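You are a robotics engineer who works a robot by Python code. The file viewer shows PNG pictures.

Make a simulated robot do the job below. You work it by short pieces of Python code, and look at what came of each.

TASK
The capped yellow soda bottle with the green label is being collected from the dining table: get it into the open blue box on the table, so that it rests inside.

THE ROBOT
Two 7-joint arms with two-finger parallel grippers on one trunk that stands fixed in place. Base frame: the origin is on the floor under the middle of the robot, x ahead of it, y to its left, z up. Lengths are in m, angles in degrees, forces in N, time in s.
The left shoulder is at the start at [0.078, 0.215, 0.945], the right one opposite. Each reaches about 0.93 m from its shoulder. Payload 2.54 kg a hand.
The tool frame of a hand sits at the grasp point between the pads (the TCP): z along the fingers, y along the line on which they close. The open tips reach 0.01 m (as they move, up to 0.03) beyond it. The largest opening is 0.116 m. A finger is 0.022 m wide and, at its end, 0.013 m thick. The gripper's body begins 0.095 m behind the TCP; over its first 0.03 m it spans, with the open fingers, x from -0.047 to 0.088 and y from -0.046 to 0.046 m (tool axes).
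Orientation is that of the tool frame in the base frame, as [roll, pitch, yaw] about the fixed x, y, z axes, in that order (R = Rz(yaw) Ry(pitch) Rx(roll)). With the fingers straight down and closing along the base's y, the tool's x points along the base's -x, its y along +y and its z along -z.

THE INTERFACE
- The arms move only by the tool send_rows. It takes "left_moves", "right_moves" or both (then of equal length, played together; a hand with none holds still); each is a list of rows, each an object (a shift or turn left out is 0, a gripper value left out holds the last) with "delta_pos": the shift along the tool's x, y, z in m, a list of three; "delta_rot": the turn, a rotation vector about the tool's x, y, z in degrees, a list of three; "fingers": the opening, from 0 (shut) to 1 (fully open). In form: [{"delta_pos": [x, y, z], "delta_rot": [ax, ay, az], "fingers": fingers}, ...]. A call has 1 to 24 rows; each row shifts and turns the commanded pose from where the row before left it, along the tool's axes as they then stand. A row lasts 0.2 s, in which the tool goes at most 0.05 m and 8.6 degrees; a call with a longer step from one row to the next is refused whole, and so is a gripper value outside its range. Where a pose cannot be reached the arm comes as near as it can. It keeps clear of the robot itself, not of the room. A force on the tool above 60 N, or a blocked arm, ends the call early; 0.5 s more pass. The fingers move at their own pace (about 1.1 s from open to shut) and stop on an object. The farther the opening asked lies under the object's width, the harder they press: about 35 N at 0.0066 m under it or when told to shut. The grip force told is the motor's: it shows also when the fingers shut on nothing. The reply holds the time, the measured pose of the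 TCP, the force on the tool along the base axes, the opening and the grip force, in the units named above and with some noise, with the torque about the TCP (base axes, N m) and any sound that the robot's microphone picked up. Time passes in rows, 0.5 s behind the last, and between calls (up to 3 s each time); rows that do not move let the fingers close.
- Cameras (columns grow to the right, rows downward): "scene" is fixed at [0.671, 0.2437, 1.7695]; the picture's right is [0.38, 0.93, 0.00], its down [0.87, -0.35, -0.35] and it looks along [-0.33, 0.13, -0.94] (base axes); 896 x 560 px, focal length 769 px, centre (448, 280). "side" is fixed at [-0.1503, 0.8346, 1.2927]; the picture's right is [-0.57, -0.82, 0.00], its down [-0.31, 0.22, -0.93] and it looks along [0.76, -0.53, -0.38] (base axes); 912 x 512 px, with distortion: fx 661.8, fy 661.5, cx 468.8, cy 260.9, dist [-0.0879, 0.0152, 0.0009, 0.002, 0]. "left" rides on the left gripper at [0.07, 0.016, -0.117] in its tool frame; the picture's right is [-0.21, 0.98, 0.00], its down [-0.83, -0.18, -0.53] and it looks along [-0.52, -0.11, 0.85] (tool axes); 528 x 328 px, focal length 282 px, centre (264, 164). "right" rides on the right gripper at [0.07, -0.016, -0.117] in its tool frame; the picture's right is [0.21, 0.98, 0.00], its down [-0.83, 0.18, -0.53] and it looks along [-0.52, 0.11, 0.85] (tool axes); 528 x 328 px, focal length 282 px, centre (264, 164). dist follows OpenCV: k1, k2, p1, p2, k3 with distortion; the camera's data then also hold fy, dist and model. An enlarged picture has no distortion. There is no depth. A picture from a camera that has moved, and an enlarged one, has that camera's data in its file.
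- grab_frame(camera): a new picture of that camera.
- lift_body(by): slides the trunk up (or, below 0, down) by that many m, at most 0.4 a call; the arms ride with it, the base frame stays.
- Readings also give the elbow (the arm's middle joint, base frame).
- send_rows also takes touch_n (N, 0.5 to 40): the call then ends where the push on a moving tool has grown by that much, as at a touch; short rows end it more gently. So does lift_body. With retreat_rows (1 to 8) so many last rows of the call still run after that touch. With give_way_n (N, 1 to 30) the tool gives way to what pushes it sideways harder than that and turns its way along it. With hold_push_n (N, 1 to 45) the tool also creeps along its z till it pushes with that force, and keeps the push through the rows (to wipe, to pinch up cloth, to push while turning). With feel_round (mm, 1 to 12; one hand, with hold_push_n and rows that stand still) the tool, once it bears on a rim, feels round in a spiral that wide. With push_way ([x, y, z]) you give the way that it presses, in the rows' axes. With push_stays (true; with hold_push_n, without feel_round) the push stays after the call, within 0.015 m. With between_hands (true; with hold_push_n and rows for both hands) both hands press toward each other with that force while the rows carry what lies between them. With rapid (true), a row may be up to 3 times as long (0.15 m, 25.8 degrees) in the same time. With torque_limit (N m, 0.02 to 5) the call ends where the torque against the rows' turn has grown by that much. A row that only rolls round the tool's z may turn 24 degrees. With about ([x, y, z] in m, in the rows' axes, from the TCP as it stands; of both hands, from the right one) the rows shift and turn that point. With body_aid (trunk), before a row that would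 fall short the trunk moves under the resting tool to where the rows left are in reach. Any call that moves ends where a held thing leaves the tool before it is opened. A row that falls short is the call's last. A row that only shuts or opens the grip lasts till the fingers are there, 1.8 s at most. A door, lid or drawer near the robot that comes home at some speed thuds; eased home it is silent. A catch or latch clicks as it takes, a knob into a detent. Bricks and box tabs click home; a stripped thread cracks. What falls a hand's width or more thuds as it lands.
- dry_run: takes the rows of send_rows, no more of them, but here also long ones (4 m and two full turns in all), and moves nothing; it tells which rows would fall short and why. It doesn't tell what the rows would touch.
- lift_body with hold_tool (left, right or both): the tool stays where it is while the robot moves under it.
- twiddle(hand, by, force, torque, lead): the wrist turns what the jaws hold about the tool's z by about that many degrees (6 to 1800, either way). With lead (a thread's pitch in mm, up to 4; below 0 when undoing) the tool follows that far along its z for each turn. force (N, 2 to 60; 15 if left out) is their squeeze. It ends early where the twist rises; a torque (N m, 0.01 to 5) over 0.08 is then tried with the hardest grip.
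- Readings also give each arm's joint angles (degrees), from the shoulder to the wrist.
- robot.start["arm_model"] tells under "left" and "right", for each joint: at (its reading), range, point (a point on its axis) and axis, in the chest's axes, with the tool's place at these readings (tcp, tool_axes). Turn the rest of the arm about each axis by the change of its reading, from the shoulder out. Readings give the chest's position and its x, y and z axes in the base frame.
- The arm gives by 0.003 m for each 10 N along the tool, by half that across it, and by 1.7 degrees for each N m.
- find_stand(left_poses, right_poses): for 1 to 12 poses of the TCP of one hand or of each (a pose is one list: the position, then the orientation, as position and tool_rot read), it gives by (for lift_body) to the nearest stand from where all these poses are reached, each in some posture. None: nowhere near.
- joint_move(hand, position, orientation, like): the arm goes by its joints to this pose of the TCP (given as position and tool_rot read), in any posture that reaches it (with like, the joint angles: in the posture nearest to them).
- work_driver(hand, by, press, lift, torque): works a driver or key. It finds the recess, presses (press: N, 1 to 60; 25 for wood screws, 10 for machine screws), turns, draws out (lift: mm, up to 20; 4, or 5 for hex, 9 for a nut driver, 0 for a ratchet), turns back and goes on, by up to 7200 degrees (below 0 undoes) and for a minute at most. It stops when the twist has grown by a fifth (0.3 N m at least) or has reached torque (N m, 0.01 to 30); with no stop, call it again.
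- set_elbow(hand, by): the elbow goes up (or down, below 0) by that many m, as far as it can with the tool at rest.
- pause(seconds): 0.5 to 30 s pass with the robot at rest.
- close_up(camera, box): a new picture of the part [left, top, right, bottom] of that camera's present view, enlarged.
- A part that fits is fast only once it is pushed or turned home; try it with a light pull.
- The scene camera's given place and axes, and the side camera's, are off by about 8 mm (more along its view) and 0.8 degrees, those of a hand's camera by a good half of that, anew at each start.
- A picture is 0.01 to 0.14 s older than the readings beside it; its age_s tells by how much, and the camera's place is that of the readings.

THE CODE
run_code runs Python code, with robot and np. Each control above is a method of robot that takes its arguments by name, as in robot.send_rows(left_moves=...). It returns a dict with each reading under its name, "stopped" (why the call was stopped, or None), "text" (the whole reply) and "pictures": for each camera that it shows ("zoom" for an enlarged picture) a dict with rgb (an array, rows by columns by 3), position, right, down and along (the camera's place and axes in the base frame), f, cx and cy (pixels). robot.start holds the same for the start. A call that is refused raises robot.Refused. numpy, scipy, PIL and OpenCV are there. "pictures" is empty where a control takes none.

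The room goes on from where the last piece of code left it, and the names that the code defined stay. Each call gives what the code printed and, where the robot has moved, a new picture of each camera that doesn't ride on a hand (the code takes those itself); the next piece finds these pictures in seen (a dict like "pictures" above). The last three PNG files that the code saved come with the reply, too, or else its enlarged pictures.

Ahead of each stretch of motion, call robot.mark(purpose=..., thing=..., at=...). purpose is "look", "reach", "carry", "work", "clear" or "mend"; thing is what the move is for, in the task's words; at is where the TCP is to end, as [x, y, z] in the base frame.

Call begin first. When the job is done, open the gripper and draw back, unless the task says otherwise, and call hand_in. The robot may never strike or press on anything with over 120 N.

Request:
begin()

```text
The code runs in /workdir/runs/start0.
clock: 0.0
left_position: [0.2819, 0.2951, 1.156]
left_tool_rot: [-179.9, 0.1, 180.0]
left_contact_force: [-0.4, -0.6, -0.4]
left_torque: [0.0, 0.01, -0.01]
left_finger_gap: 0.1161
left_finger_force: 0.1
left_joint angles: [18.5, 145.5, 22.2, 95.0, -24.5, 115.2, -156.5]
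left_elbow: [0.0029, 0.4061, 1.2268]
right_position: [0.4812, 0.0358, 1.0769]
right_tool_rot: [180.0, 0.0, -180.0]
right_contact_force: [0.0, 0.7, -0.5]
right_torque: [0.03, -0.01, -0.02]
right_finger_gap: 0.1159
right_finger_force: 0.1
right_joint angles: [126.9, 7.6, -80.9, 66.5, 120.9, -115.2, 69.0]
right_elbow: [0.355, -0.2401, 1.1577]
trunk travel left (down, up): [-0.181, 0.108]
chest position: [0.0477, 0.0004, 0.9454]
chest axes: [[1.0, 0.0002, 0.0], [-0.0002, 1.0, 0.0], [0.0, 0.0, 1.0]]
at 0 s; pictures: scene, side
```

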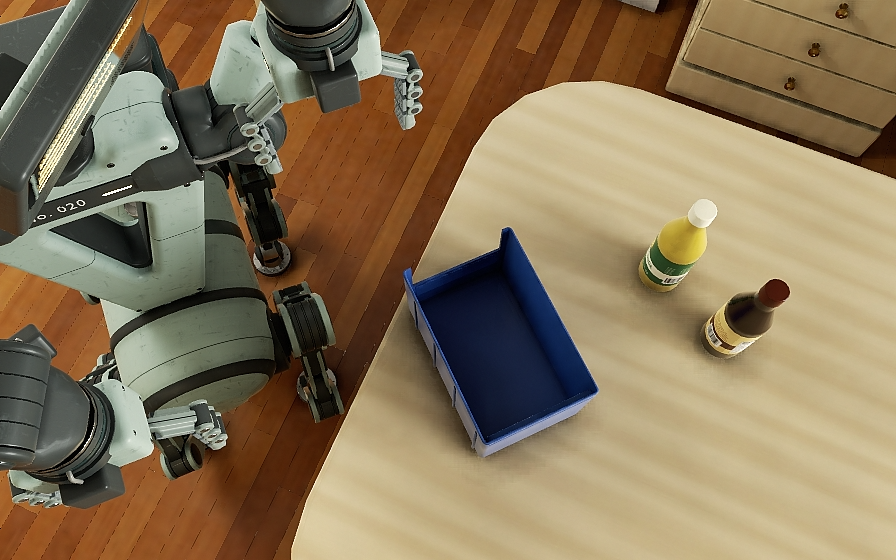

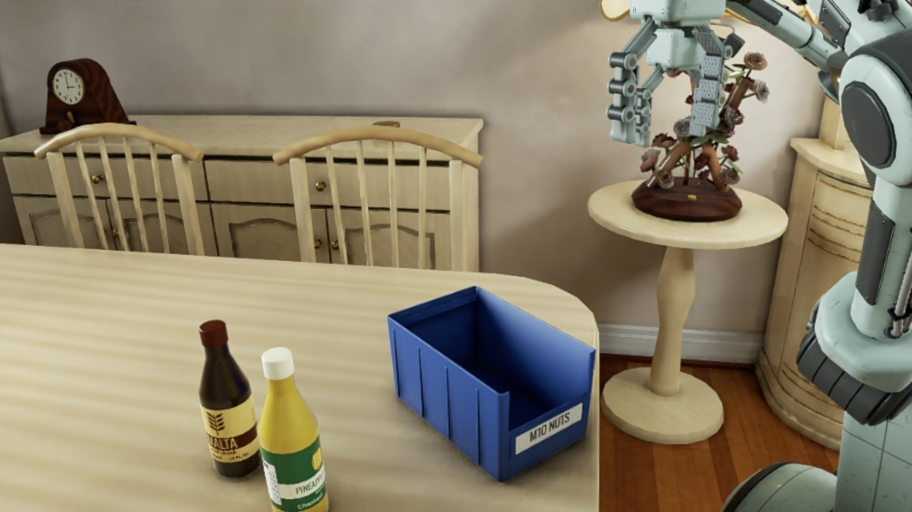

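```python
import numpy as np, cv2
from PIL import Image
S=robot.start
print(S.keys())
for k,v in S['pictures'].items():
    print(k,{a:(b if a!='rgb' else b.shape) for a,b in v.items()})
print(S['arm_model'])
z1=robot.close_up(camera='scene',box=[610,180,810,380])
z2=robot.close_up(camera='side',box=[170,300,382,512])
z3=robot.close_up(camera='scene',box=[380,210,630,470])
for z in (z1,z2,z3):
    print(z['text']); print({a:(b if a!='rgb' else b.shape) for a,b in z['pictures']['zoom'].items()})
```

```text
dict_keys(['stopped', 'text', 'clock', 'left_position', 'left_tool_rot', 'left_contact_force', 'left_torque', 'left_finger_gap', 'left_finger_force', 'left_joint angles', 'left_elbow', 'right_position', 'right_tool_rot', 'right_contact_force', 'right_torque', 'right_finger_gap', 'right_finger_force', 'right_joint angles', 'right_elbow', 'trunk travel left (down, up)', 'chest position', 'chest axes', 'pictures', 'arm_model'])
scene {'position': array([0.671 , 0.2437, 1.7695]), 'right': array([0.3791, 0.9254, 0.    ]), 'down': array([ 0.866 , -0.3548, -0.3523]), 'along': array([-0.326 ,  0.1335, -0.9359]), 'f': 769.3, 'cx': 448.0, 'cy': 280.0, 'age_s': 0.082, 'rgb': (560, 896, 3)}
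right {'position': array([0.4091, 0.0198, 1.1939]), 'right': array([-2.140e-01,  9.768e-01,  9.000e-04]), 'down': array([0.8262, 0.1805, 0.5337]), 'along': array([ 0.5213,  0.115 , -0.8456]), 'f': 282.2, 'cx': 264.0, 'cy': 164.0, 'age_s': 0.049, 'rgb': (328, 528, 3)}
left {'position': array([0.2108, 0.3114, 1.2721]), 'right': array([ 0.2132,  0.977 , -0.0024]), 'down': array([ 0.8252, -0.1787,  0.5358]), 'along': array([ 0.5231, -0.1162, -0.8443]), 'f': 282.2, 'cx': 264.0, 'cy': 164.0, 'age_s': 0.051, 'rgb': (328, 528, 3)}
side {'position': array([-0.1503,  0.8346,  1.2927]), 'right': array([-0.5716, -0.8205,  0.    ]), 'down': array([-0.3107,  0.2165, -0.9255]), 'along': array([ 0.7594, -0.5291, -0.3787]), 'f': 661.8, 'cx': 468.8, 'cy': 260.9, 'fy': 661.5, 'dist': array([-0.0879,  0.0152,  0.0009,  0.002 ,  0.    ]), 'model': 'radial', 'age_s': 0.058, 'rgb': (512, 912, 3)}
{'left': {'at': [18.52, 145.52, 22.19, 95.0, -24.53, 115.16, -156.49], 'range': [[-66.0, 170.0], [-23.0, 147.0], [-147.0, 147.0], [2.0, 144.0], [-164.0, 164.0], [-115.0, 115.0], [-172.0, 172.0]], 'point': [[0.03, 0.1506, 0.0], [0.03, 0.215, 0.0], [0.0025, 0.2744, 0.0821], [-0.0455, 0.4069, 0.2835], [0.041, 0.3785, 0.3464], [0.2329, 0.2954, 0.4451], [0.2329, 0.2953, 0.3901]], 'axis': [[0.0, -1.0, 0.0], [0.9482, 0.0, 0.3177], [0.2619, -0.5661, -0.7816], [0.5247, 0.7633, -0.377], [-0.8298, 0.3596, -0.4268], [0.3983, 0.9172, -0.0016], [-0.001, 0.0022, 1.0]], 'slides': [False, False, False, False, False, False, False], 'tcp': [0.2331, 0.2949, 0.2101], 'tool_axes': [[-1.0, -0.0007, -0.001], [-0.0007, 1.0, -0.0022], [0.001, -0.0022, -1.0]]}, 'right': {'at': [126.94, 7.6, -80.91, 66.52, 120.89, -115.17, 69.0], 'range': [[-66.0, 170.0], [-23.0, 147.0], [-147.0, 147.0], [2.0, 144.0], [-164.0, 164.0], [-115.0, 115.0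], [-172.0, 172.0]], 'point': [[0.03, -0.1506, 0.0], [0.03, -0.215, 0.0], [0.1132, -0.2289, 0.0625], [0.3075, -0.2417, 0.2126], [0.3572, -0.16, 0.2681], [0.4322, 0.0354, 0.3664], [0.4322, 0.0354, 0.3114]], 'axis': [[0.0, -1.0, 0.0], [0.601, 0.0, -0.7993], [0.7923, -0.1322, 0.5957], [-0.6101, -0.1567, 0.7767], [0.3243, 0.845, 0.4252], [0.9336, -0.3583, 0.0001], [0.0, -0.0001, -1.0]], 'slides': [False, False, False, False, False, False, False], 'tcp': [0.4322, 0.0354, 0.1314], 'tool_axes': [[-1.0, -0.0001, 0.0], [-0.0001, 1.0, -0.0001], [0.0, -0.0001, -1.0]]}}
2.80 times; it has an f, cx and cy of its own
{'position': array([0.671 , 0.2437, 1.7695]), 'right': array([0.3791, 0.9254, 0.    ]), 'down': array([ 0.866 , -0.3548, -0.3523]), 'along': array([-0.326 ,  0.1335, -0.9359]), 'f': 2154.0, 'cx': -285.6, 'cy': 280.0, 'age_s': 0.082, 'rgb': (560, 896, 3)}
2.34 times; it has an f, cx and cy of its own
{'position': array([-0.1503,  0.8346,  1.2927]), 'right': array([-0.5716, -0.8205,  0.    ]), 'down': array([-0.3107,  0.2165, -0.9255]), 'along': array([ 0.7594, -0.5291, -0.3787]), 'f': 1545.5, 'cx': 918.5, 'cy': -91.5, 'age_s': 0.058, 'rgb': (514, 912, 3)}
2.15 times; it has an f, cx and cy of its own
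{'position': array([0.671 , 0.2437, 1.7695]), 'right': array([0.3791, 0.9254, 0.    ]), 'down': array([ 0.866 , -0.3548, -0.3523]), 'along': array([-0.326 ,  0.1335, -0.9359]), 'f': 1656.9, 'cx': 325.2, 'cy': 150.8, 'age_s': 0.082, 'rgb': (560, 896, 3)}
at 0 s; pictures: 002_zoom.png, 003_zoom.png, 004_zoom.png
```

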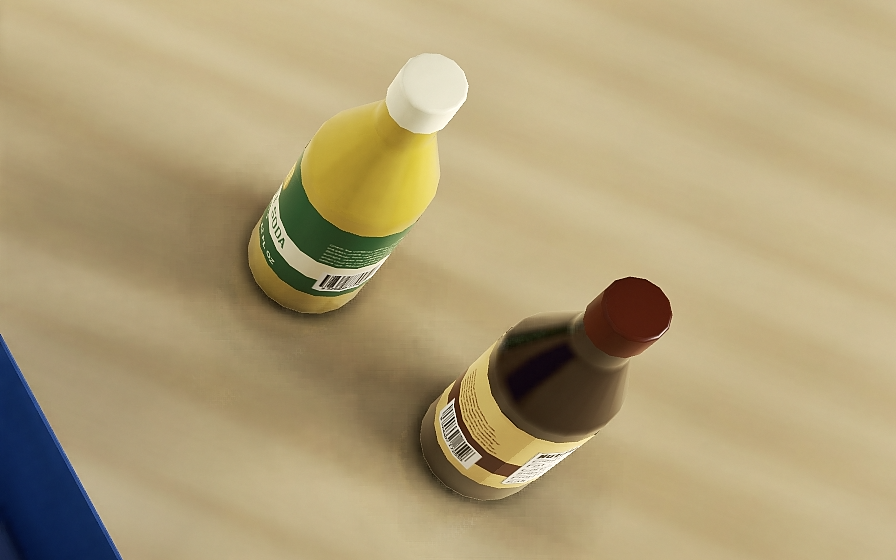

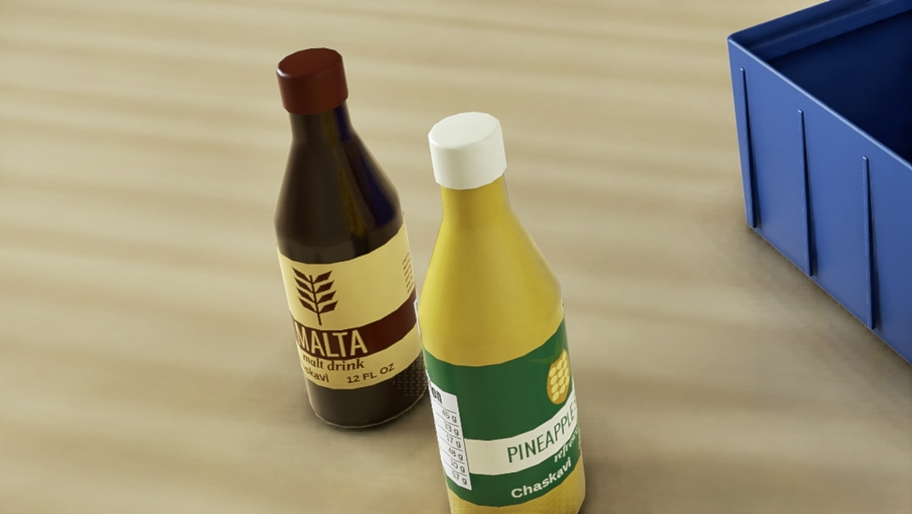

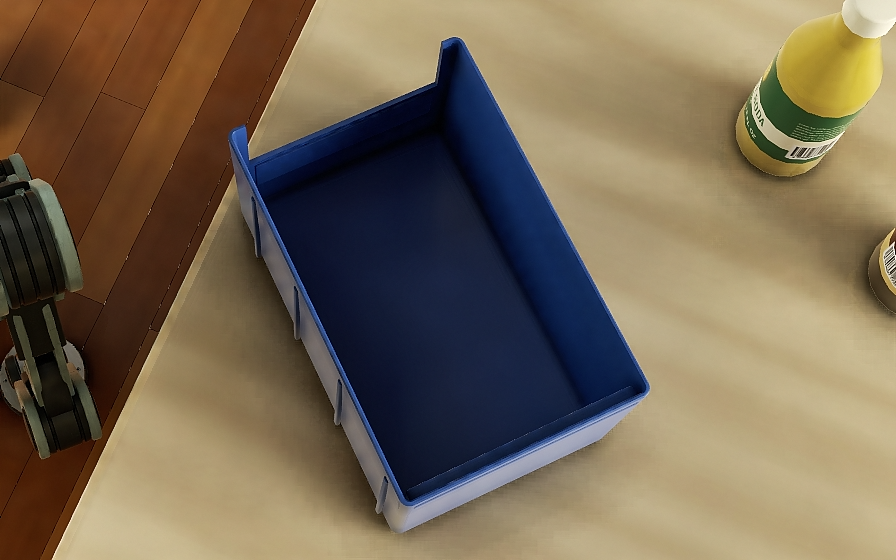

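```python
def ray(c,u,v):
    if 'dist' in c:
        K=np.array([[c['f'],0,c['cx']],[0,c['fy'],c['cy']],[0,0,1]])
        x,y=cv2.undistortPoints(np.array([[[u,v]]],float),K,np.array(c['dist']))[0,0]
    else:
        x,y=(u-c['cx'])/c['f'],(v-c['cy'])/c['f']
    d=np.array(c['along'])+x*np.array(c['right'])+y*np.array(c['down'])
    return np.array(c['position']),d/np.linalg.norm(d)
def tri(*rs):
    A=np.zeros((3,3));b=np.zeros(3)
    for o,d in rs:
        M=np.eye(3)-np.outer(d,d);A+=M;b+=M@o
    p=np.linalg.solve(A,b)
    return p,[round(float(np.linalg.norm(np.cross(p-o,d))),4) for o,d in rs]
def onz(r,z):
    o,d=r;return o+d*(z-o[2])/d[2]
def proj(c,p):
    q=np.array(p)-c['position'];x,y,z=q@c['right'],q@c['down'],q@c['along']
    if 'dist' in c:
        K=np.array([[c['f'],0,c['cx']],[0,c['fy'],c['cy']],[0,0,1]])
        return cv2.projectPoints(np.array([[x,y,z]]),np.zeros(3),np.zeros(3),K,np.array(c['dist']))[0][0,0]
    return np.array([c['cx']+c['f']*x/z,c['cy']+c['f']*y/z])
np.set_printoptions(precision=4,suppress=True)
Z1,Z2,Z3=[z['pictures']['zoom'] for z in (z1,z2,z3)]
sc,sd=S['pictures']['scene'],S['pictures']['side']
print('ycap',tri(ray(Z1,435,83),ray(Z2,464,129)))
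print('bcap',tri(ray(Z1,639,309),ray(Z2,309,63)))
z4=robot.close_up(camera='side',box=[370,270,620,500]);Z4=z4['pictures']['zoom']
Image.fromarray(Z4['rgb']).save('z4.png')
Image.fromarray(S['pictures']['left']['rgb']).resize((1056,656)).save('l.png')
Image.fromarray(S['pictures']['right']['rgb']).resize((1056,656)).save('r.png')
```

```text
ycap (array([0.4221, 0.6684, 0.9618]), [0.0003, 0.0003])
bcap (array([0.5393, 0.7013, 0.9518]), [0.0004, 0.0004])
at 0 s; pictures: z4.png, l.png, r.png
```

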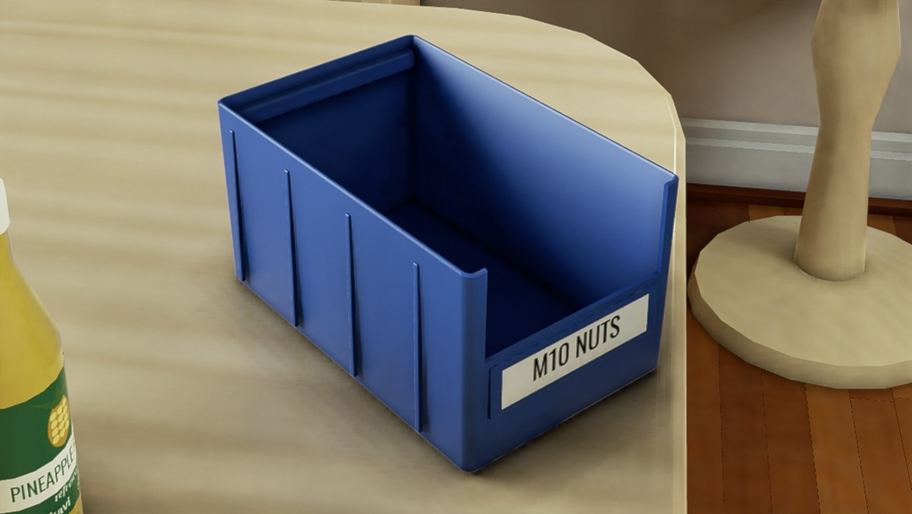

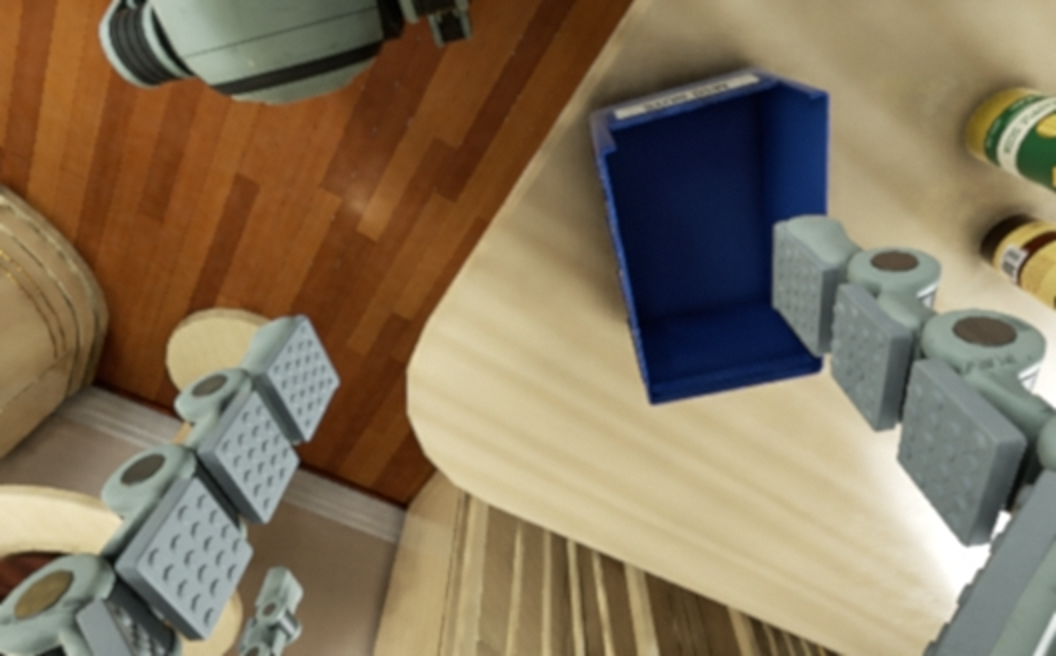

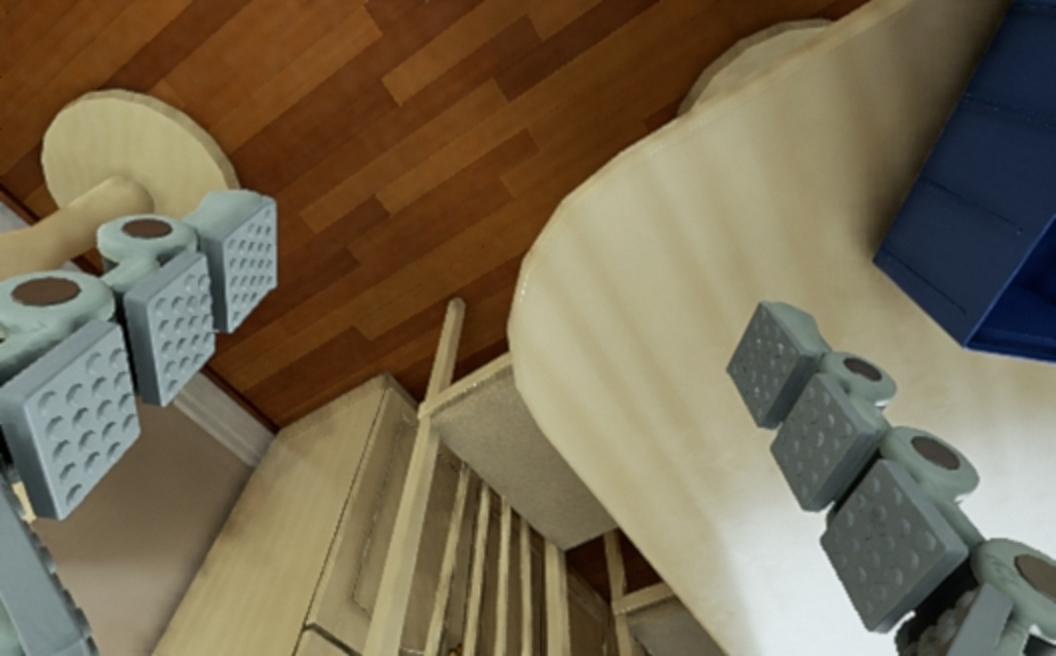

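```python
L=S['pictures']['left'];Rr=S['pictures']['right']
cs={'FR':((457,39),(468,276)),'FL':((231,132),(677,177)),'BL':((406,505),(413,36)),'BR':((650,390),(219,102))}
C={}
for k,(a,b) in cs.items():
    C[k],e=tri(ray(Z3,*a),ray(Z4,*b));print(k,C[k],e)
def vert(r,p):
    o,d=r;t=((p[:2]-o[:2])@d[:2])/(d[:2]@d[:2]);return o+t*d
print('FR bottom',vert(ray(Z4,468,472),C['FR']))
print('BR bottom',vert(ray(Z4,238,280),C['BR']))
print('FL bottom',vert(ray(Z4,657,369),C['FL']))
print('BL bottom',vert(ray(Z3,398,532),C['BL']))
for k in C: print(k,proj(L,C[k])*2,proj(Rr,C[k])*2)
print(np.linalg.norm(C['FR']-C['FL']),np.linalg.norm(C['FR']-C['BR']),np.mean(list(C.values()),0))
ycap=np.array([0.4221,0.6684,0.9618]);bcap=np.array([0.5393,0.7013,0.9518])
def circ(img,c,p,r,col=(255,0,0)):
    pts=np.array([proj(c,np.array(p)+r*np.array([np.cos(a),np.sin(a),0])) for a in np.linspace(0,2*np.pi,60)])
    cv2.polylines(img,[np.round(pts*16).astype(np.int32)],True,col,1,cv2.LINE_AA,4)
for n,c in (('a',Z1),('b',Z2)):
    im=c['rgb'].copy()
    for z,r in ((0.9618,0.016),(0.94,0.016),(0.87,0.031),(0.845,0.031),(0.76,0.031)):
        circ(im,c,[ycap[0],ycap[1],z],r)
    circ(im,c,[bcap[0],bcap[1],0.76],0.031)
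    Image.fromarray(im).save(n+'.png')
```

```text
FR [0.3272 0.4641 0.8895] [0.0032, 0.0032]
FL [0.332  0.32   0.8945] [0.0047, 0.0047]
BL [0.5631 0.3297 0.8953] [0.0035, 0.0035]
BR [0.5572 0.4761 0.8921] [0.0024, 0.0024]
FR bottom [0.3239 0.4599 0.7697]
BR bottom [0.5533 0.4686 0.7643]
FL bottom [0.3303 0.3184 0.7692]
BL bottom [0.5654 0.3324 0.7944]
FR [797.5638 118.0498] [1485.9929    9.6798]
FL [580.0454 174.3072] [1233.6294  -57.9855]
BL [633.9218 424.547 ] [940.7923 364.5109]
BR [803.4337 389.7126] [1134.6947  391.99  ]
0.1442500080773149 0.2303067716564231 [0.4449 0.3975 0.8928]
at 0 s; pictures: a.png, b.png
```

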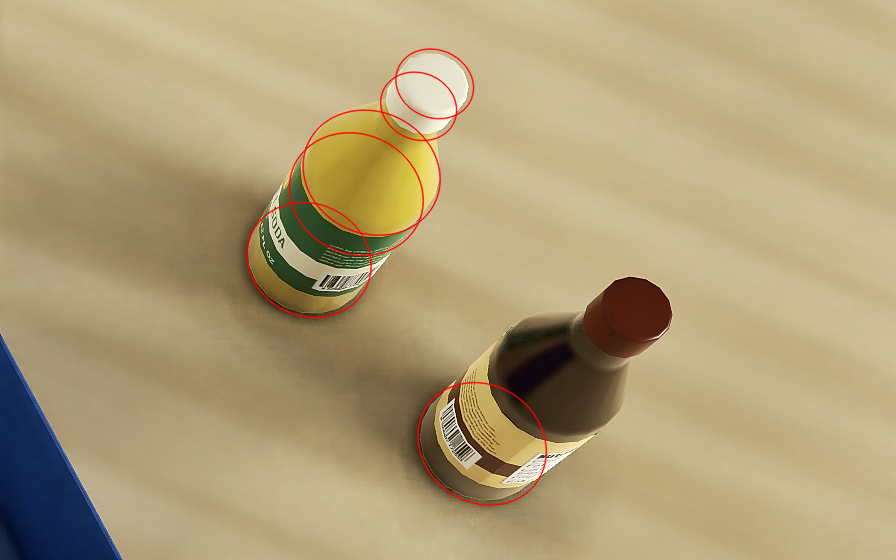

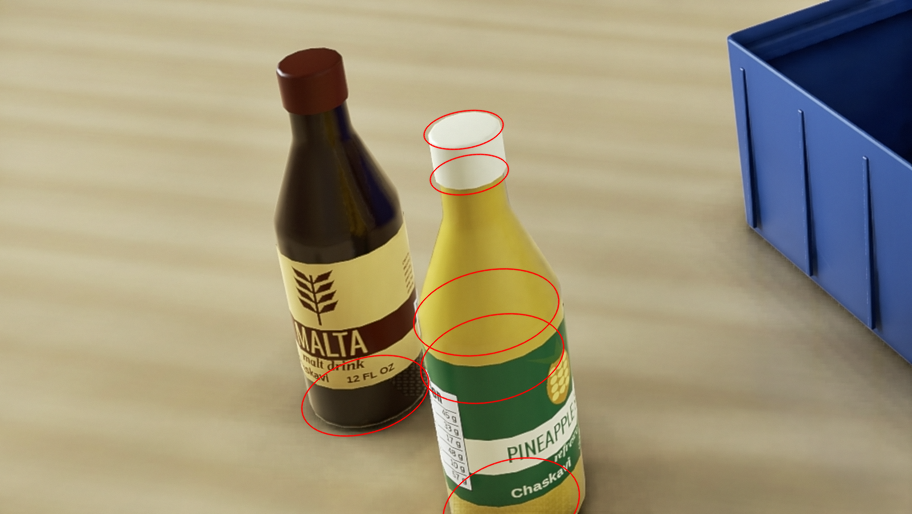

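```python
ZL=robot.close_up(camera='left',box=[270,20,528,215])['pictures']['zoom']
ZR=robot.close_up(camera='right',box=[400,90,528,200])['pictures']['zoom']
ZL2=robot.close_up(camera='left',box=[280,20,430,110])['pictures']['zoom']
for z in (ZL,ZR,ZL2): print({a:(b if a!='rgb' else b.shape) for a,b in z.items()})
```

```text
{'position': array([0.2108, 0.3114, 1.2721]), 'right': array([ 0.2132,  0.977 , -0.0024]), 'down': array([ 0.8252, -0.1787,  0.5358]), 'along': array([ 0.5231, -0.1162, -0.8443]), 'f': 474.8, 'cx': 83.9, 'cy': 242.2, 'age_s': 0.051, 'rgb': (328, 528, 3)}
{'position': array([0.4091, 0.0198, 1.1939]), 'right': array([-0.214 ,  0.9768,  0.0009]), 'down': array([0.8262, 0.1805, 0.5337]), 'along': array([ 0.5213,  0.115 , -0.8456]), 'f': 841.6, 'cx': -259.2, 'cy': 220.7, 'age_s': 0.049, 'rgb': (328, 528, 3)}
{'position': array([0.2108, 0.3114, 1.2721]), 'right': array([ 0.2132,  0.977 , -0.0024]), 'down': array([ 0.8252, -0.1787,  0.5358]), 'along': array([ 0.5231, -0.1162, -0.8443]), 'f': 993.5, 'cx': -56.3, 'cy': 512.5, 'age_s': 0.051, 'rgb': (328, 528, 3)}
at 0 s; pictures: 006_zoom.png, 007_zoom.png, 008_zoom.png
```

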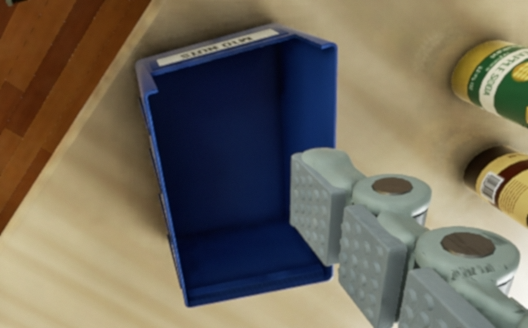

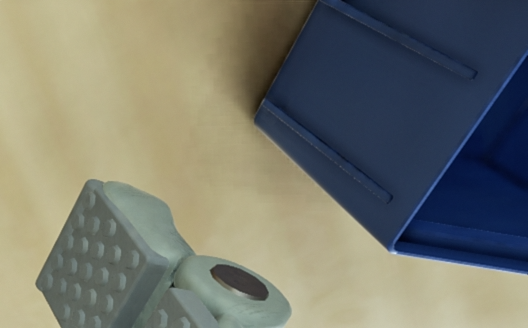

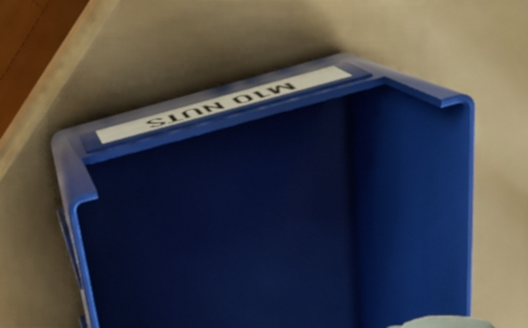

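```python
from scipy.optimize import least_squares
from scipy.spatial.transform import Rotation as Rot, Slerp
def pert(c,d):
    c=dict(c);Rm=Rot.from_rotvec(d[3:]).as_matrix()
    c['position']=np.array(c['position'])+d[:3]
    for k in('right','down','along'):c[k]=Rm@np.array(c[k])
    return c
def pts(x):
    cx,cy,yaw,Lb,Wb,zt,H=x[:7]
    e1=np.array([np.cos(yaw),np.sin(yaw),0]);e2=np.array([-np.sin(yaw),np.cos(yaw),0]);c=np.array([cx,cy,zt])
    P={}
    for k,(a,b) in {'FR':(-1,1),'FL':(-1,-1),'BL':(1,-1),'BR':(1,1)}.items():
        P[k+'b']=c+a*Lb/2*e1+b*Wb/2*e2;P[k]=P[k+'b']+[0,0,H]
    P['y']=x[7:10];P['b']=x[10:13]
    return P
obs=[(0,Z3,'FR',457,39),(0,Z3,'FL',230,132),(0,Z3,'BL',406,505),(0,Z3,'BR',650,390),(0,Z3,'BLb',396,532),(0,Z1,'y',435,83),(0,Z1,'b',639,309),
(1,Z4,'FR',468,276),(1,Z4,'FL',678,177),(1,Z4,'BL',413,35),(1,Z4,'BR',218,102),(1,Z4,'FRb',468,472),(1,Z4,'BRb',237,279),(1,Z4,'FLb',657,369),(1,Z2,'y',464,129),(1,Z2,'b',309,63),
(2,ZL2,'FR',472,97),(2,ZL2,'FL',72,203),(2,ZL,'BL',187,306),(2,ZL,'BR',332,279),(2,ZL2,'FLb',53,134),(2,ZL2,'FRb',345,53),
(3,ZR,'BL',391,252),(3,ZR,'BLb',255,122)]
sig=[(0.006,0.5),(0.006,0.5),(0.003,0.3),(0.003,0.3)]
def res(x):
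    P=pts(x);r=[]
    for i,c,k,u,v in obs:
        r+=list((proj(pert(c,x[13+6*i:19+6*i]),P[k])-[u,v])/2.0)
    for i in range(4):
        d=x[13+6*i:19+6*i];r+=list(d[:3]/sig[i][0])+list(d[3:]/np.radians(sig[i][1]))
    return np.array(r)
x0=np.r_[0.445,0.3975,0.04,0.23,0.145,0.767,0.125,ycap,bcap,np.zeros(24)]
sol=least_squares(res,x0,x_scale=0.01);X=sol.x
sdv=np.sqrt(np.diag(np.linalg.inv(sol.jac.T@sol.jac)))
print(X[:13],sdv[:13],sol.cost)
for i in range(4):print(X[13+6*i:16+6*i],np.degrees(X[16+6*i:19+6*i]))
print(sol.fun[:2*len(obs)].reshape(-1,2)*2)
```

```text
[0.4359 0.4125 0.0459 0.2297 0.1446 0.7625 0.1242 0.4119 0.6824 0.9602
 0.5296 0.7153 0.9497] [0.0026 0.0028 0.0046 0.0015 0.0011 0.0045 0.0013 0.003  0.0037 0.0035
 0.0032 0.004  0.0036] 41.50073469301354
[-0.0071  0.0042  0.0002] [ 0.4478  0.106  -0.0003]
[-0.0017  0.0053 -0.0036] [0.9071 0.0325 0.1423]
[ 0.0022 -0.0022  0.0003] [-0.051  0.097 -0.059]
[-0.     -0.0002  0.0005] [-0.2082 -0.4119 -0.0021]
[[ 0.2053 -0.9352]
 [ 1.2008  2.2717]
 [ 0.5981 -2.9365]
 [-3.2262 -1.2805]
 [-0.291   3.0071]
 [ 0.4372 -0.0211]
 [ 0.7925 -0.1137]
 [-0.0365 -2.3004]
 [-3.0613  0.6371]
 [-0.8925  1.5807]
 [ 3.0769 -1.0432]
 [-1.4762  5.3361]
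 [-4.1601 -2.8439]
 [ 4.6324 -1.8755]
 [ 0.43    0.1071]
 [ 0.8865  0.3009]
 [-4.2955  1.8689]
 [ 3.4299 -0.2032]
 [ 1.4499  1.673 ]
 [-0.6605  0.3927]
 [-5.0945 -0.0336]
 [ 5.5446 -2.555 ]
 [ 2.7732 -2.3764]
 [-3.5922  3.1002]]
at 0 s; pictures: none, as the robot has not moved
```

```python
P=pts(X);ycap=P['y'].copy();boxc=X[:2].copy()
R0=Rot.from_euler('xyz',[180,0,180],degrees=True)
def ori(az,t): return Rot.from_euler('z',az,degrees=True)*Rot.from_euler('y',-t,degrees=True)*R0
def rows_from(p0,r0,poses):
    rows=[];p,r=np.array(p0,float),r0
    for q,s,f in poses:
        row={'delta_pos':[float(v) for v in r.inv().apply(np.array(q)-p)],'delta_rot':[float(v) for v in (r.inv()*s).as_rotvec(degrees=True)]}
        if f is not None: row['fingers']=float(f)
        rows.append(row);p,r=np.array(q,float),s
    return rows
p0=np.array(S['left_position']);r0=Rot.from_euler('xyz',S['left_tool_rot'],degrees=True)
for az,t in ((0,0),(40,0),(40,15),(40,25),(40,35),(20,25),(55,25)):
    r=ori(az,t);g=ycap+[0,0,0.0];a=r.apply([0,0,1])
    pl=np.r_[boxc,g[2]+0.003]
    poses=[(g-0.09*a,r,None),(g,r,None),(g+[0,-0.04,0.16],r,None),(pl+[0,0,0.16],r,None),(pl,r,None),(pl-0.12*a,r,None)]
    d=robot.dry_run(left_moves=rows_from(p0,r0,poses))
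    print(az,t,d['text'])
print(d.keys())
```

```text
0 0 left hand would fall short: row 1, 2, 3, 4 (row 1: joint 6, 7 at its end (1 is at the shoulder); short by 0.271 m and 0.0 degrees; another posture of the arm reaches the last pose; with body_aid the robot looks for a place from which the rows are in reach)
40 0 left hand would fall short: row 3 (row 3: joint 6, 7 at its end (1 is at the shoulder); short by 0.032 m and 0.0 degrees; another posture of the arm reaches the last pose; with body_aid the robot looks for a place from which the rows are in reach)
40 15 every row is in reach
40 25 every row is in reach
40 35 every row is in reach
20 25 left hand would fall short: row 1, 2, 3 (row 1: joint 6, 7 at its end (1 is at the shoulder); short by 0.029 m and 2.0 degrees; another posture of the arm reaches the last pose; with body_aid the robot looks for a place from which the rows are in reach)
55 25 every row is in reach
dict_keys(['stopped', 'text', 'every row is in reach', 'pictures'])
at 0 s; pictures: scene, side
```

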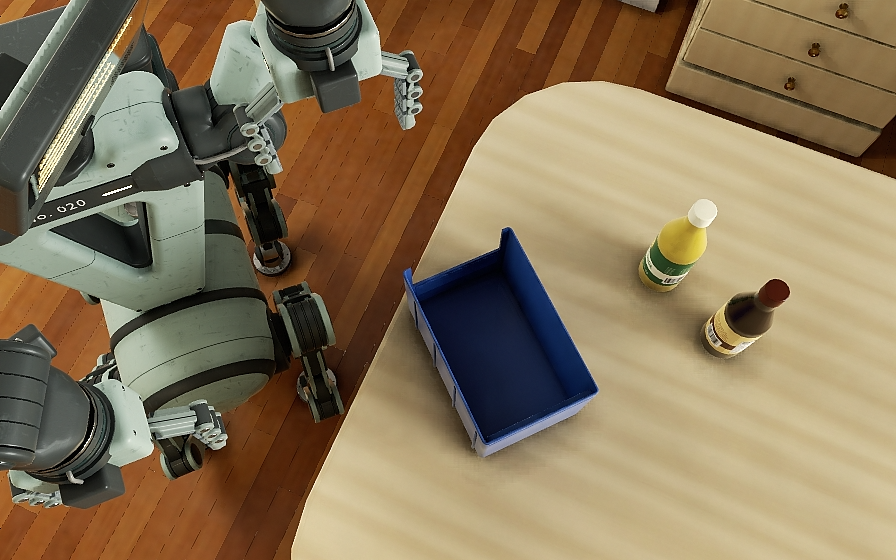

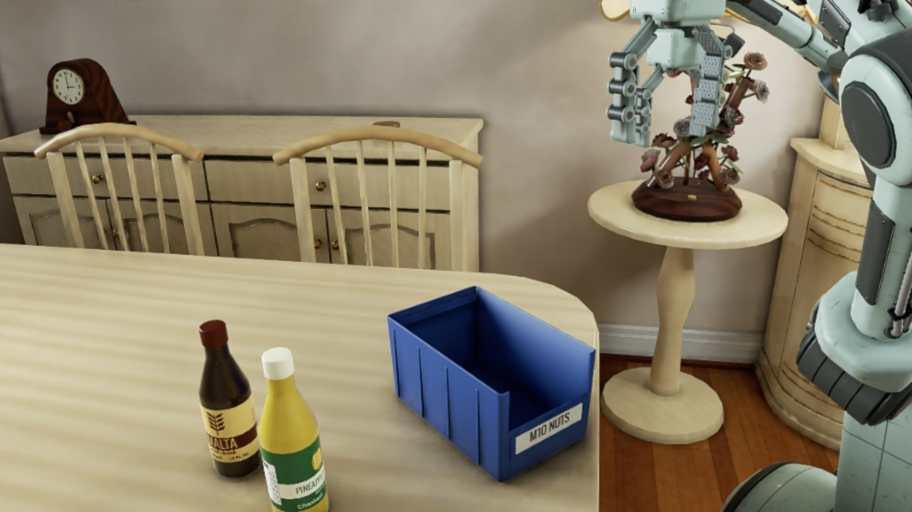

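```python
from math import comb
def bez(cp,n,ease=True):
    cp=np.array(cp,float);m=len(cp)-1
    t=np.linspace(0,1,400)[:,None]
    c=sum(comb(m,i)*t**i*(1-t)**(m-i)*cp[i] for i in range(m+1))
    return resample(c,n,ease)
def resample(c,n,ease=True):
    s=np.r_[0,np.cumsum(np.linalg.norm(np.diff(c,axis=0),axis=1))];s/=s[-1]
    u=np.arange(1,n+1)/n
    if ease:u=u*u*(3-2*u)
    return np.array([np.interp(u,s,c[:,k]) for k in range(3)]).T,u
rg=ori(50,25);a=rg.apply([0,0,1])
g=ycap-[0,0,0.010]-0.008*a
pre=g-0.07*a
pp,u=bez([p0,p0+[0.02,0.13,0],pre-0.08*a,pre],14)
sl=Slerp([0,1],Rot.concatenate([r0,rg]))
poses=[(q,sl(min(1,w*1.1)),1-0.4*w) for q,w in zip(pp,u)]
rows=rows_from(p0,r0,poses)
print(max(np.linalg.norm(r['delta_pos']) for r in rows),max(np.linalg.norm(r['delta_rot']) for r in rows))
d=robot.dry_run(left_moves=rows);print(d['text'])
if 'every row is in reach' in d['text']:
    robot.mark(purpose='reach',thing='yellow soda bottle',at=[float(v) for v in g])
    o=robot.send_rows(left_moves=rows);print(o['text'],pre)
    H1=robot.grab_frame(camera='left')['pictures']['left']
    im=cv2.resize(H1['rgb'],None,fx=2,fy=2,interpolation=cv2.INTER_CUBIC)
    c2=dict(H1);c2['f']*=2;c2['cx']*=2;c2['cy']*=2
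    for z,r in ((0.960,0.0145),(0.940,0.0145),(0.7625,0.03)):circ(im,c2,[ycap[0],ycap[1],z],r)
    Image.fromarray(im).save('h1.png')
```

```text
0.0441264985939803 6.498665313647341
every row is in reach
clock: 3.2
left_position: [0.3885, 0.6567, 1.0198]
left_tool_rot: [179.9, 24.7, -129.9]
left_contact_force: [-0.5, -0.1, 0.2]
left_torque: [-0.03, -0.01, 0.0]
left_finger_gap: 0.07
left_finger_force: 0.1
left_joint angles: [26.2, 123.2, -12.2, 87.0, -76.0, 88.2, -141.7]
left_elbow: [0.016, 0.5102, 1.1202]
right_position: [0.4813, 0.0358, 1.0767]
right_tool_rot: [180.0, 0.0, -180.0]
right_contact_force: [-0.1, -0.1, 0.4]
right_torque: [-0.01, -0.01, -0.03]
right_finger_gap: 0.1159
right_finger_force: 0.1
right_joint angles: [126.9, 7.6, -80.9, 66.6, 120.9, -115.1, 69.0]
right_elbow: [0.3556, -0.2417, 1.1565]
left joints allow a turn about the tool's z of: [30.0, -320.0]
trunk travel left (down, up): [-0.181, 0.108]
chest position: [0.048, 0.0001, 0.9457]
chest axes: [[1.0, 0.0, -0.0001], [0.0, 1.0, -0.0001], [0.0001, 0.0001, 1.0]] [0.3907 0.6572 1.0209]
at 3 s; pictures: scene, side, h1.png
```

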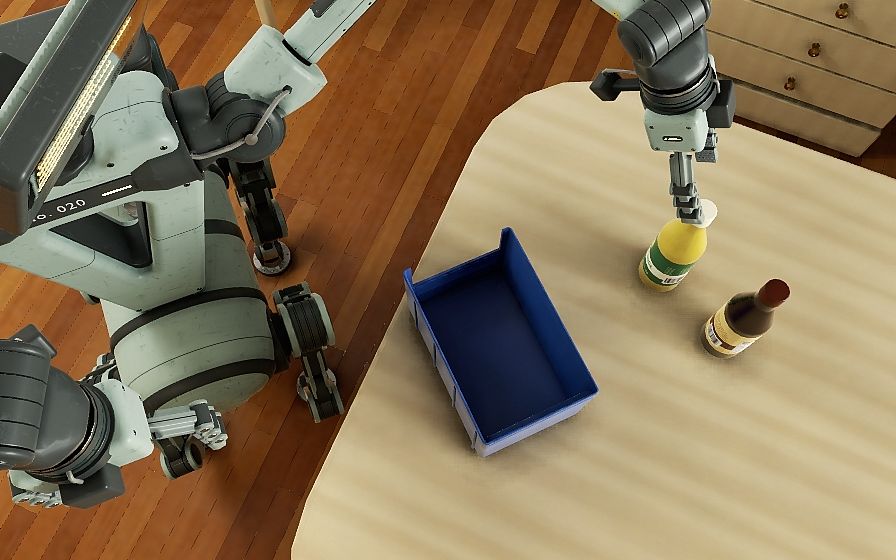

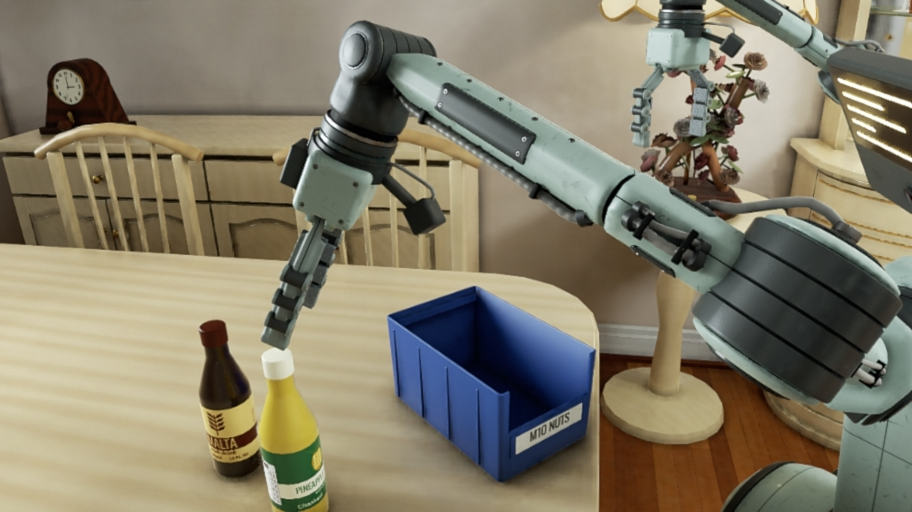

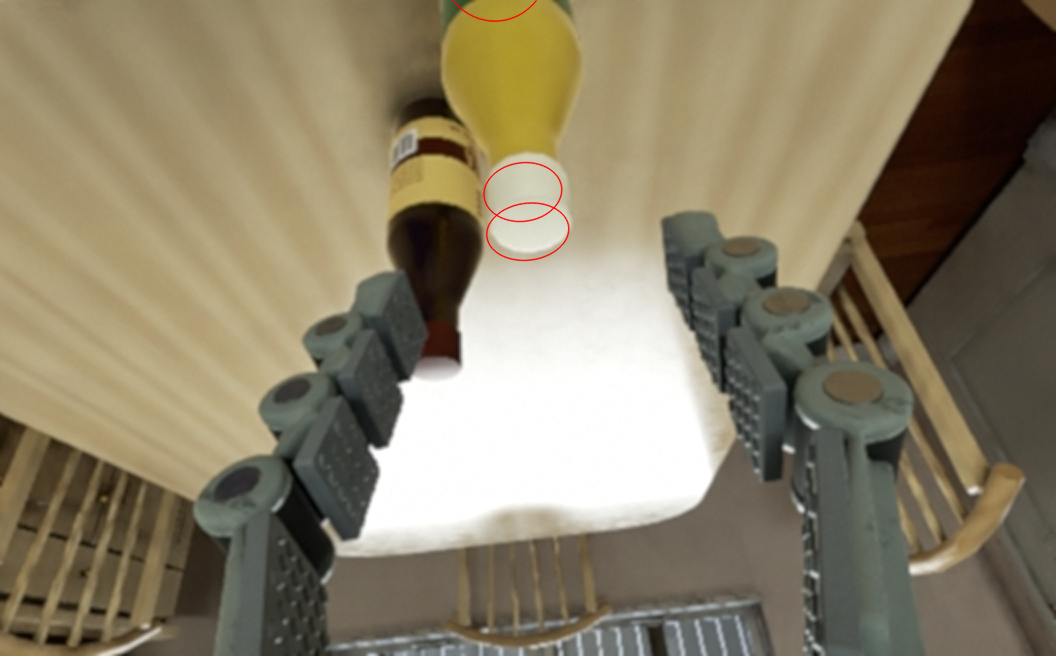

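```python
pc=np.array(o['left_position']);rc=Rot.from_euler('xyz',o['left_tool_rot'],degrees=True)
dR=rc*r0.inv();dl=X[25:31];H1c=pert(H1,np.r_[dR.apply(dl[:3]),dR.apply(dl[3:])])
print(proj(H1c,ycap)*2)
t3=tri(ray(H1c,529/2,224.5/2),ray(pert(Z1,X[13:19]),435,83),ray(pert(Z2,X[19:25]),464,129));print(t3, 'in tool',rc.inv().apply(t3[0]-[0,0,0.01]-pc))
Z5=robot.close_up(camera='side',box=[200,230,380,400])['pictures']['zoom'];c=pert(Z5,X[19:25])
im=Z5['rgb'].copy()
for y in (0.035,0.05):
  for z in (-0.02,0,0.01,0.02,0.03):
    q=proj(c,pc+rc.apply([0,y,z]));cv2.circle(im,(int(q[0]),int(q[1])),2,(255,0,0) if z else (0,0,255),-1)
Image.fromarray(im).save('s.png')
im=cv2.resize(H1['rgb'],None,fx=2,fy=2,interpolation=cv2.INTER_CUBIC)
for y in (0.035,-0.035):
  for x in (-0.011,0.011):
    for z in (0,0.01,0.02,0.03):
      q=proj(H1c,pc+rc.apply([x,y,z]))*2;cv2.circle(im,(int(q[0]),int(q[1])),2,(255,0,0) if z else (0,0,255),-1)
Image.fromarray(im).save('h.png')
```

```text
[533.1708 226.6754]
(array([0.4122, 0.6819, 0.9598]), [0.0009, 0.0006, 0.0005]) in tool [-0.0022 -0.0022  0.078 ]
at 3 s; pictures: s.png, h.png
```

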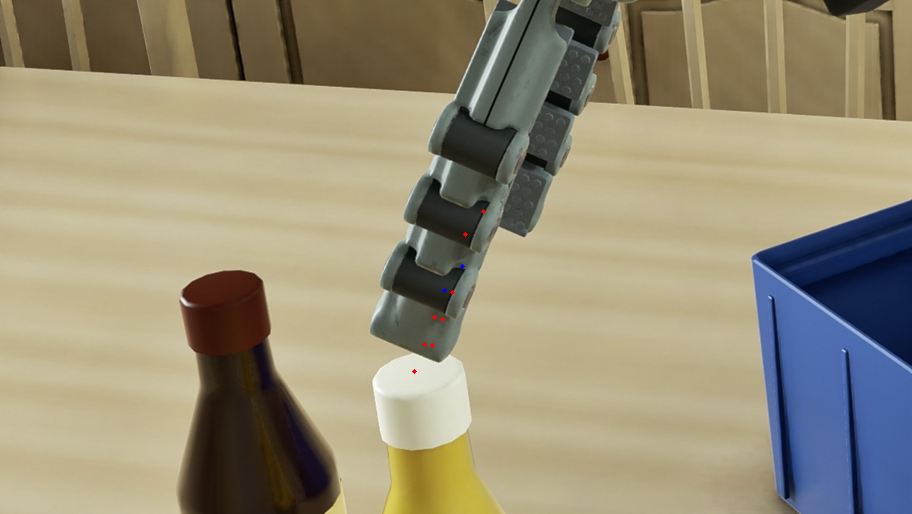

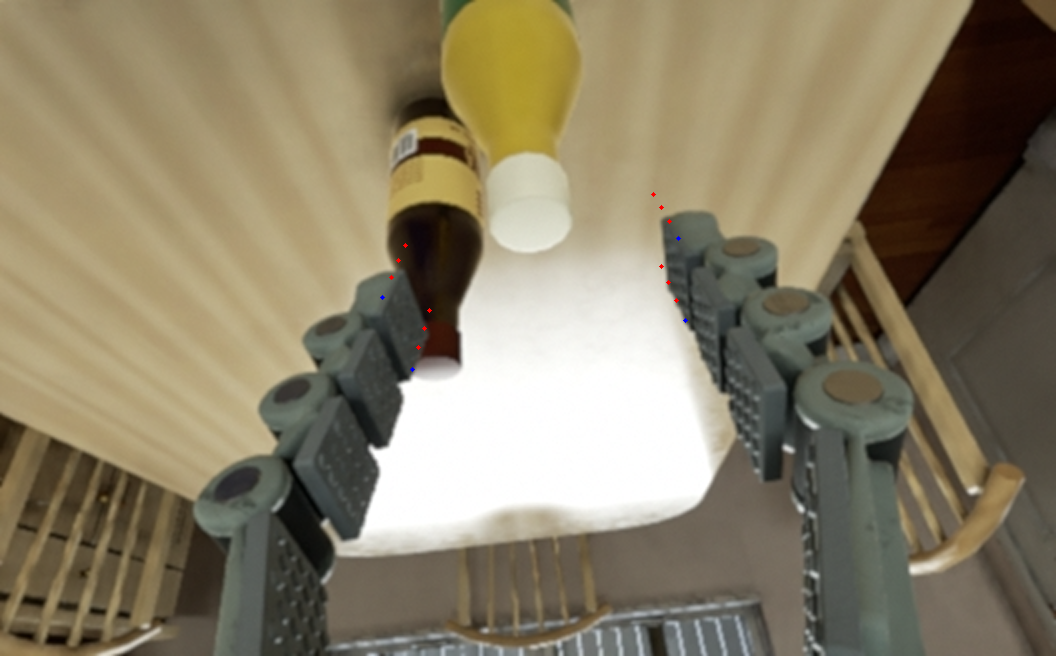

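```python
dv=np.array([-0.0015,-0.002,0.069])
u=np.arange(0,6)/5;u=u*u*(3-2*u)
rows=[{'delta_pos':[float(v) for v in dv*w],'fingers':f} for w,f in zip(np.diff(u),(0.6,0.56,0.52,0.48,0.44))]+[{'fingers':0.0}]
robot.mark(purpose='reach',thing='yellow soda bottle',at=[float(v) for v in pc+rc.apply(dv)])
o=robot.send_rows(left_moves=rows);print(o['text'])
H2=robot.grab_frame(camera='left')['pictures']['left']
Image.fromarray(H2['rgb']).resize((1056,656)).save('h2.png')
Image.fromarray(robot.close_up(camera='side',box=[170,290,390,512])['pictures']['zoom']['rgb']).save('s2.png')
```

```text
clock: 5.5
left_position: [0.4118, 0.6783, 0.9566]
left_tool_rot: [179.7, 24.8, -129.9]
left_contact_force: [-1.1, 1.4, -0.1]
left_torque: [0.04, 0.06, 0.01]
left_finger_gap: 0.027
left_finger_force: 34.3
left_joint angles: [26.1, 118.2, -17.7, 88.1, -80.8, 82.1, -140.5]
left_elbow: [0.0261, 0.5293, 1.0991]
right_position: [0.4811, 0.0359, 1.0768]
right_tool_rot: [180.0, 0.0, -180.0]
right_contact_force: [0.1, -0.8, 0.6]
right_torque: [0.0, -0.03, 0.03]
right_finger_gap: 0.1159
right_finger_force: 0.1
right_joint angles: [126.9, 7.6, -80.9, 66.6, 120.9, -115.1, 69.0]
right_elbow: [0.3539, -0.2432, 1.1581]
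left joints allow a turn about the tool's z of: [30.0, -330.0]
trunk travel left (down, up): [-0.181, 0.108]
chest position: [0.0479, 0.0002, 0.9457]
chest axes: [[1.0, 0.0, 0.0001], [0.0, 1.0, -0.0001], [-0.0001, 0.0001, 1.0]]
at 6 s; pictures: scene, side, h2.png, s2.png
```

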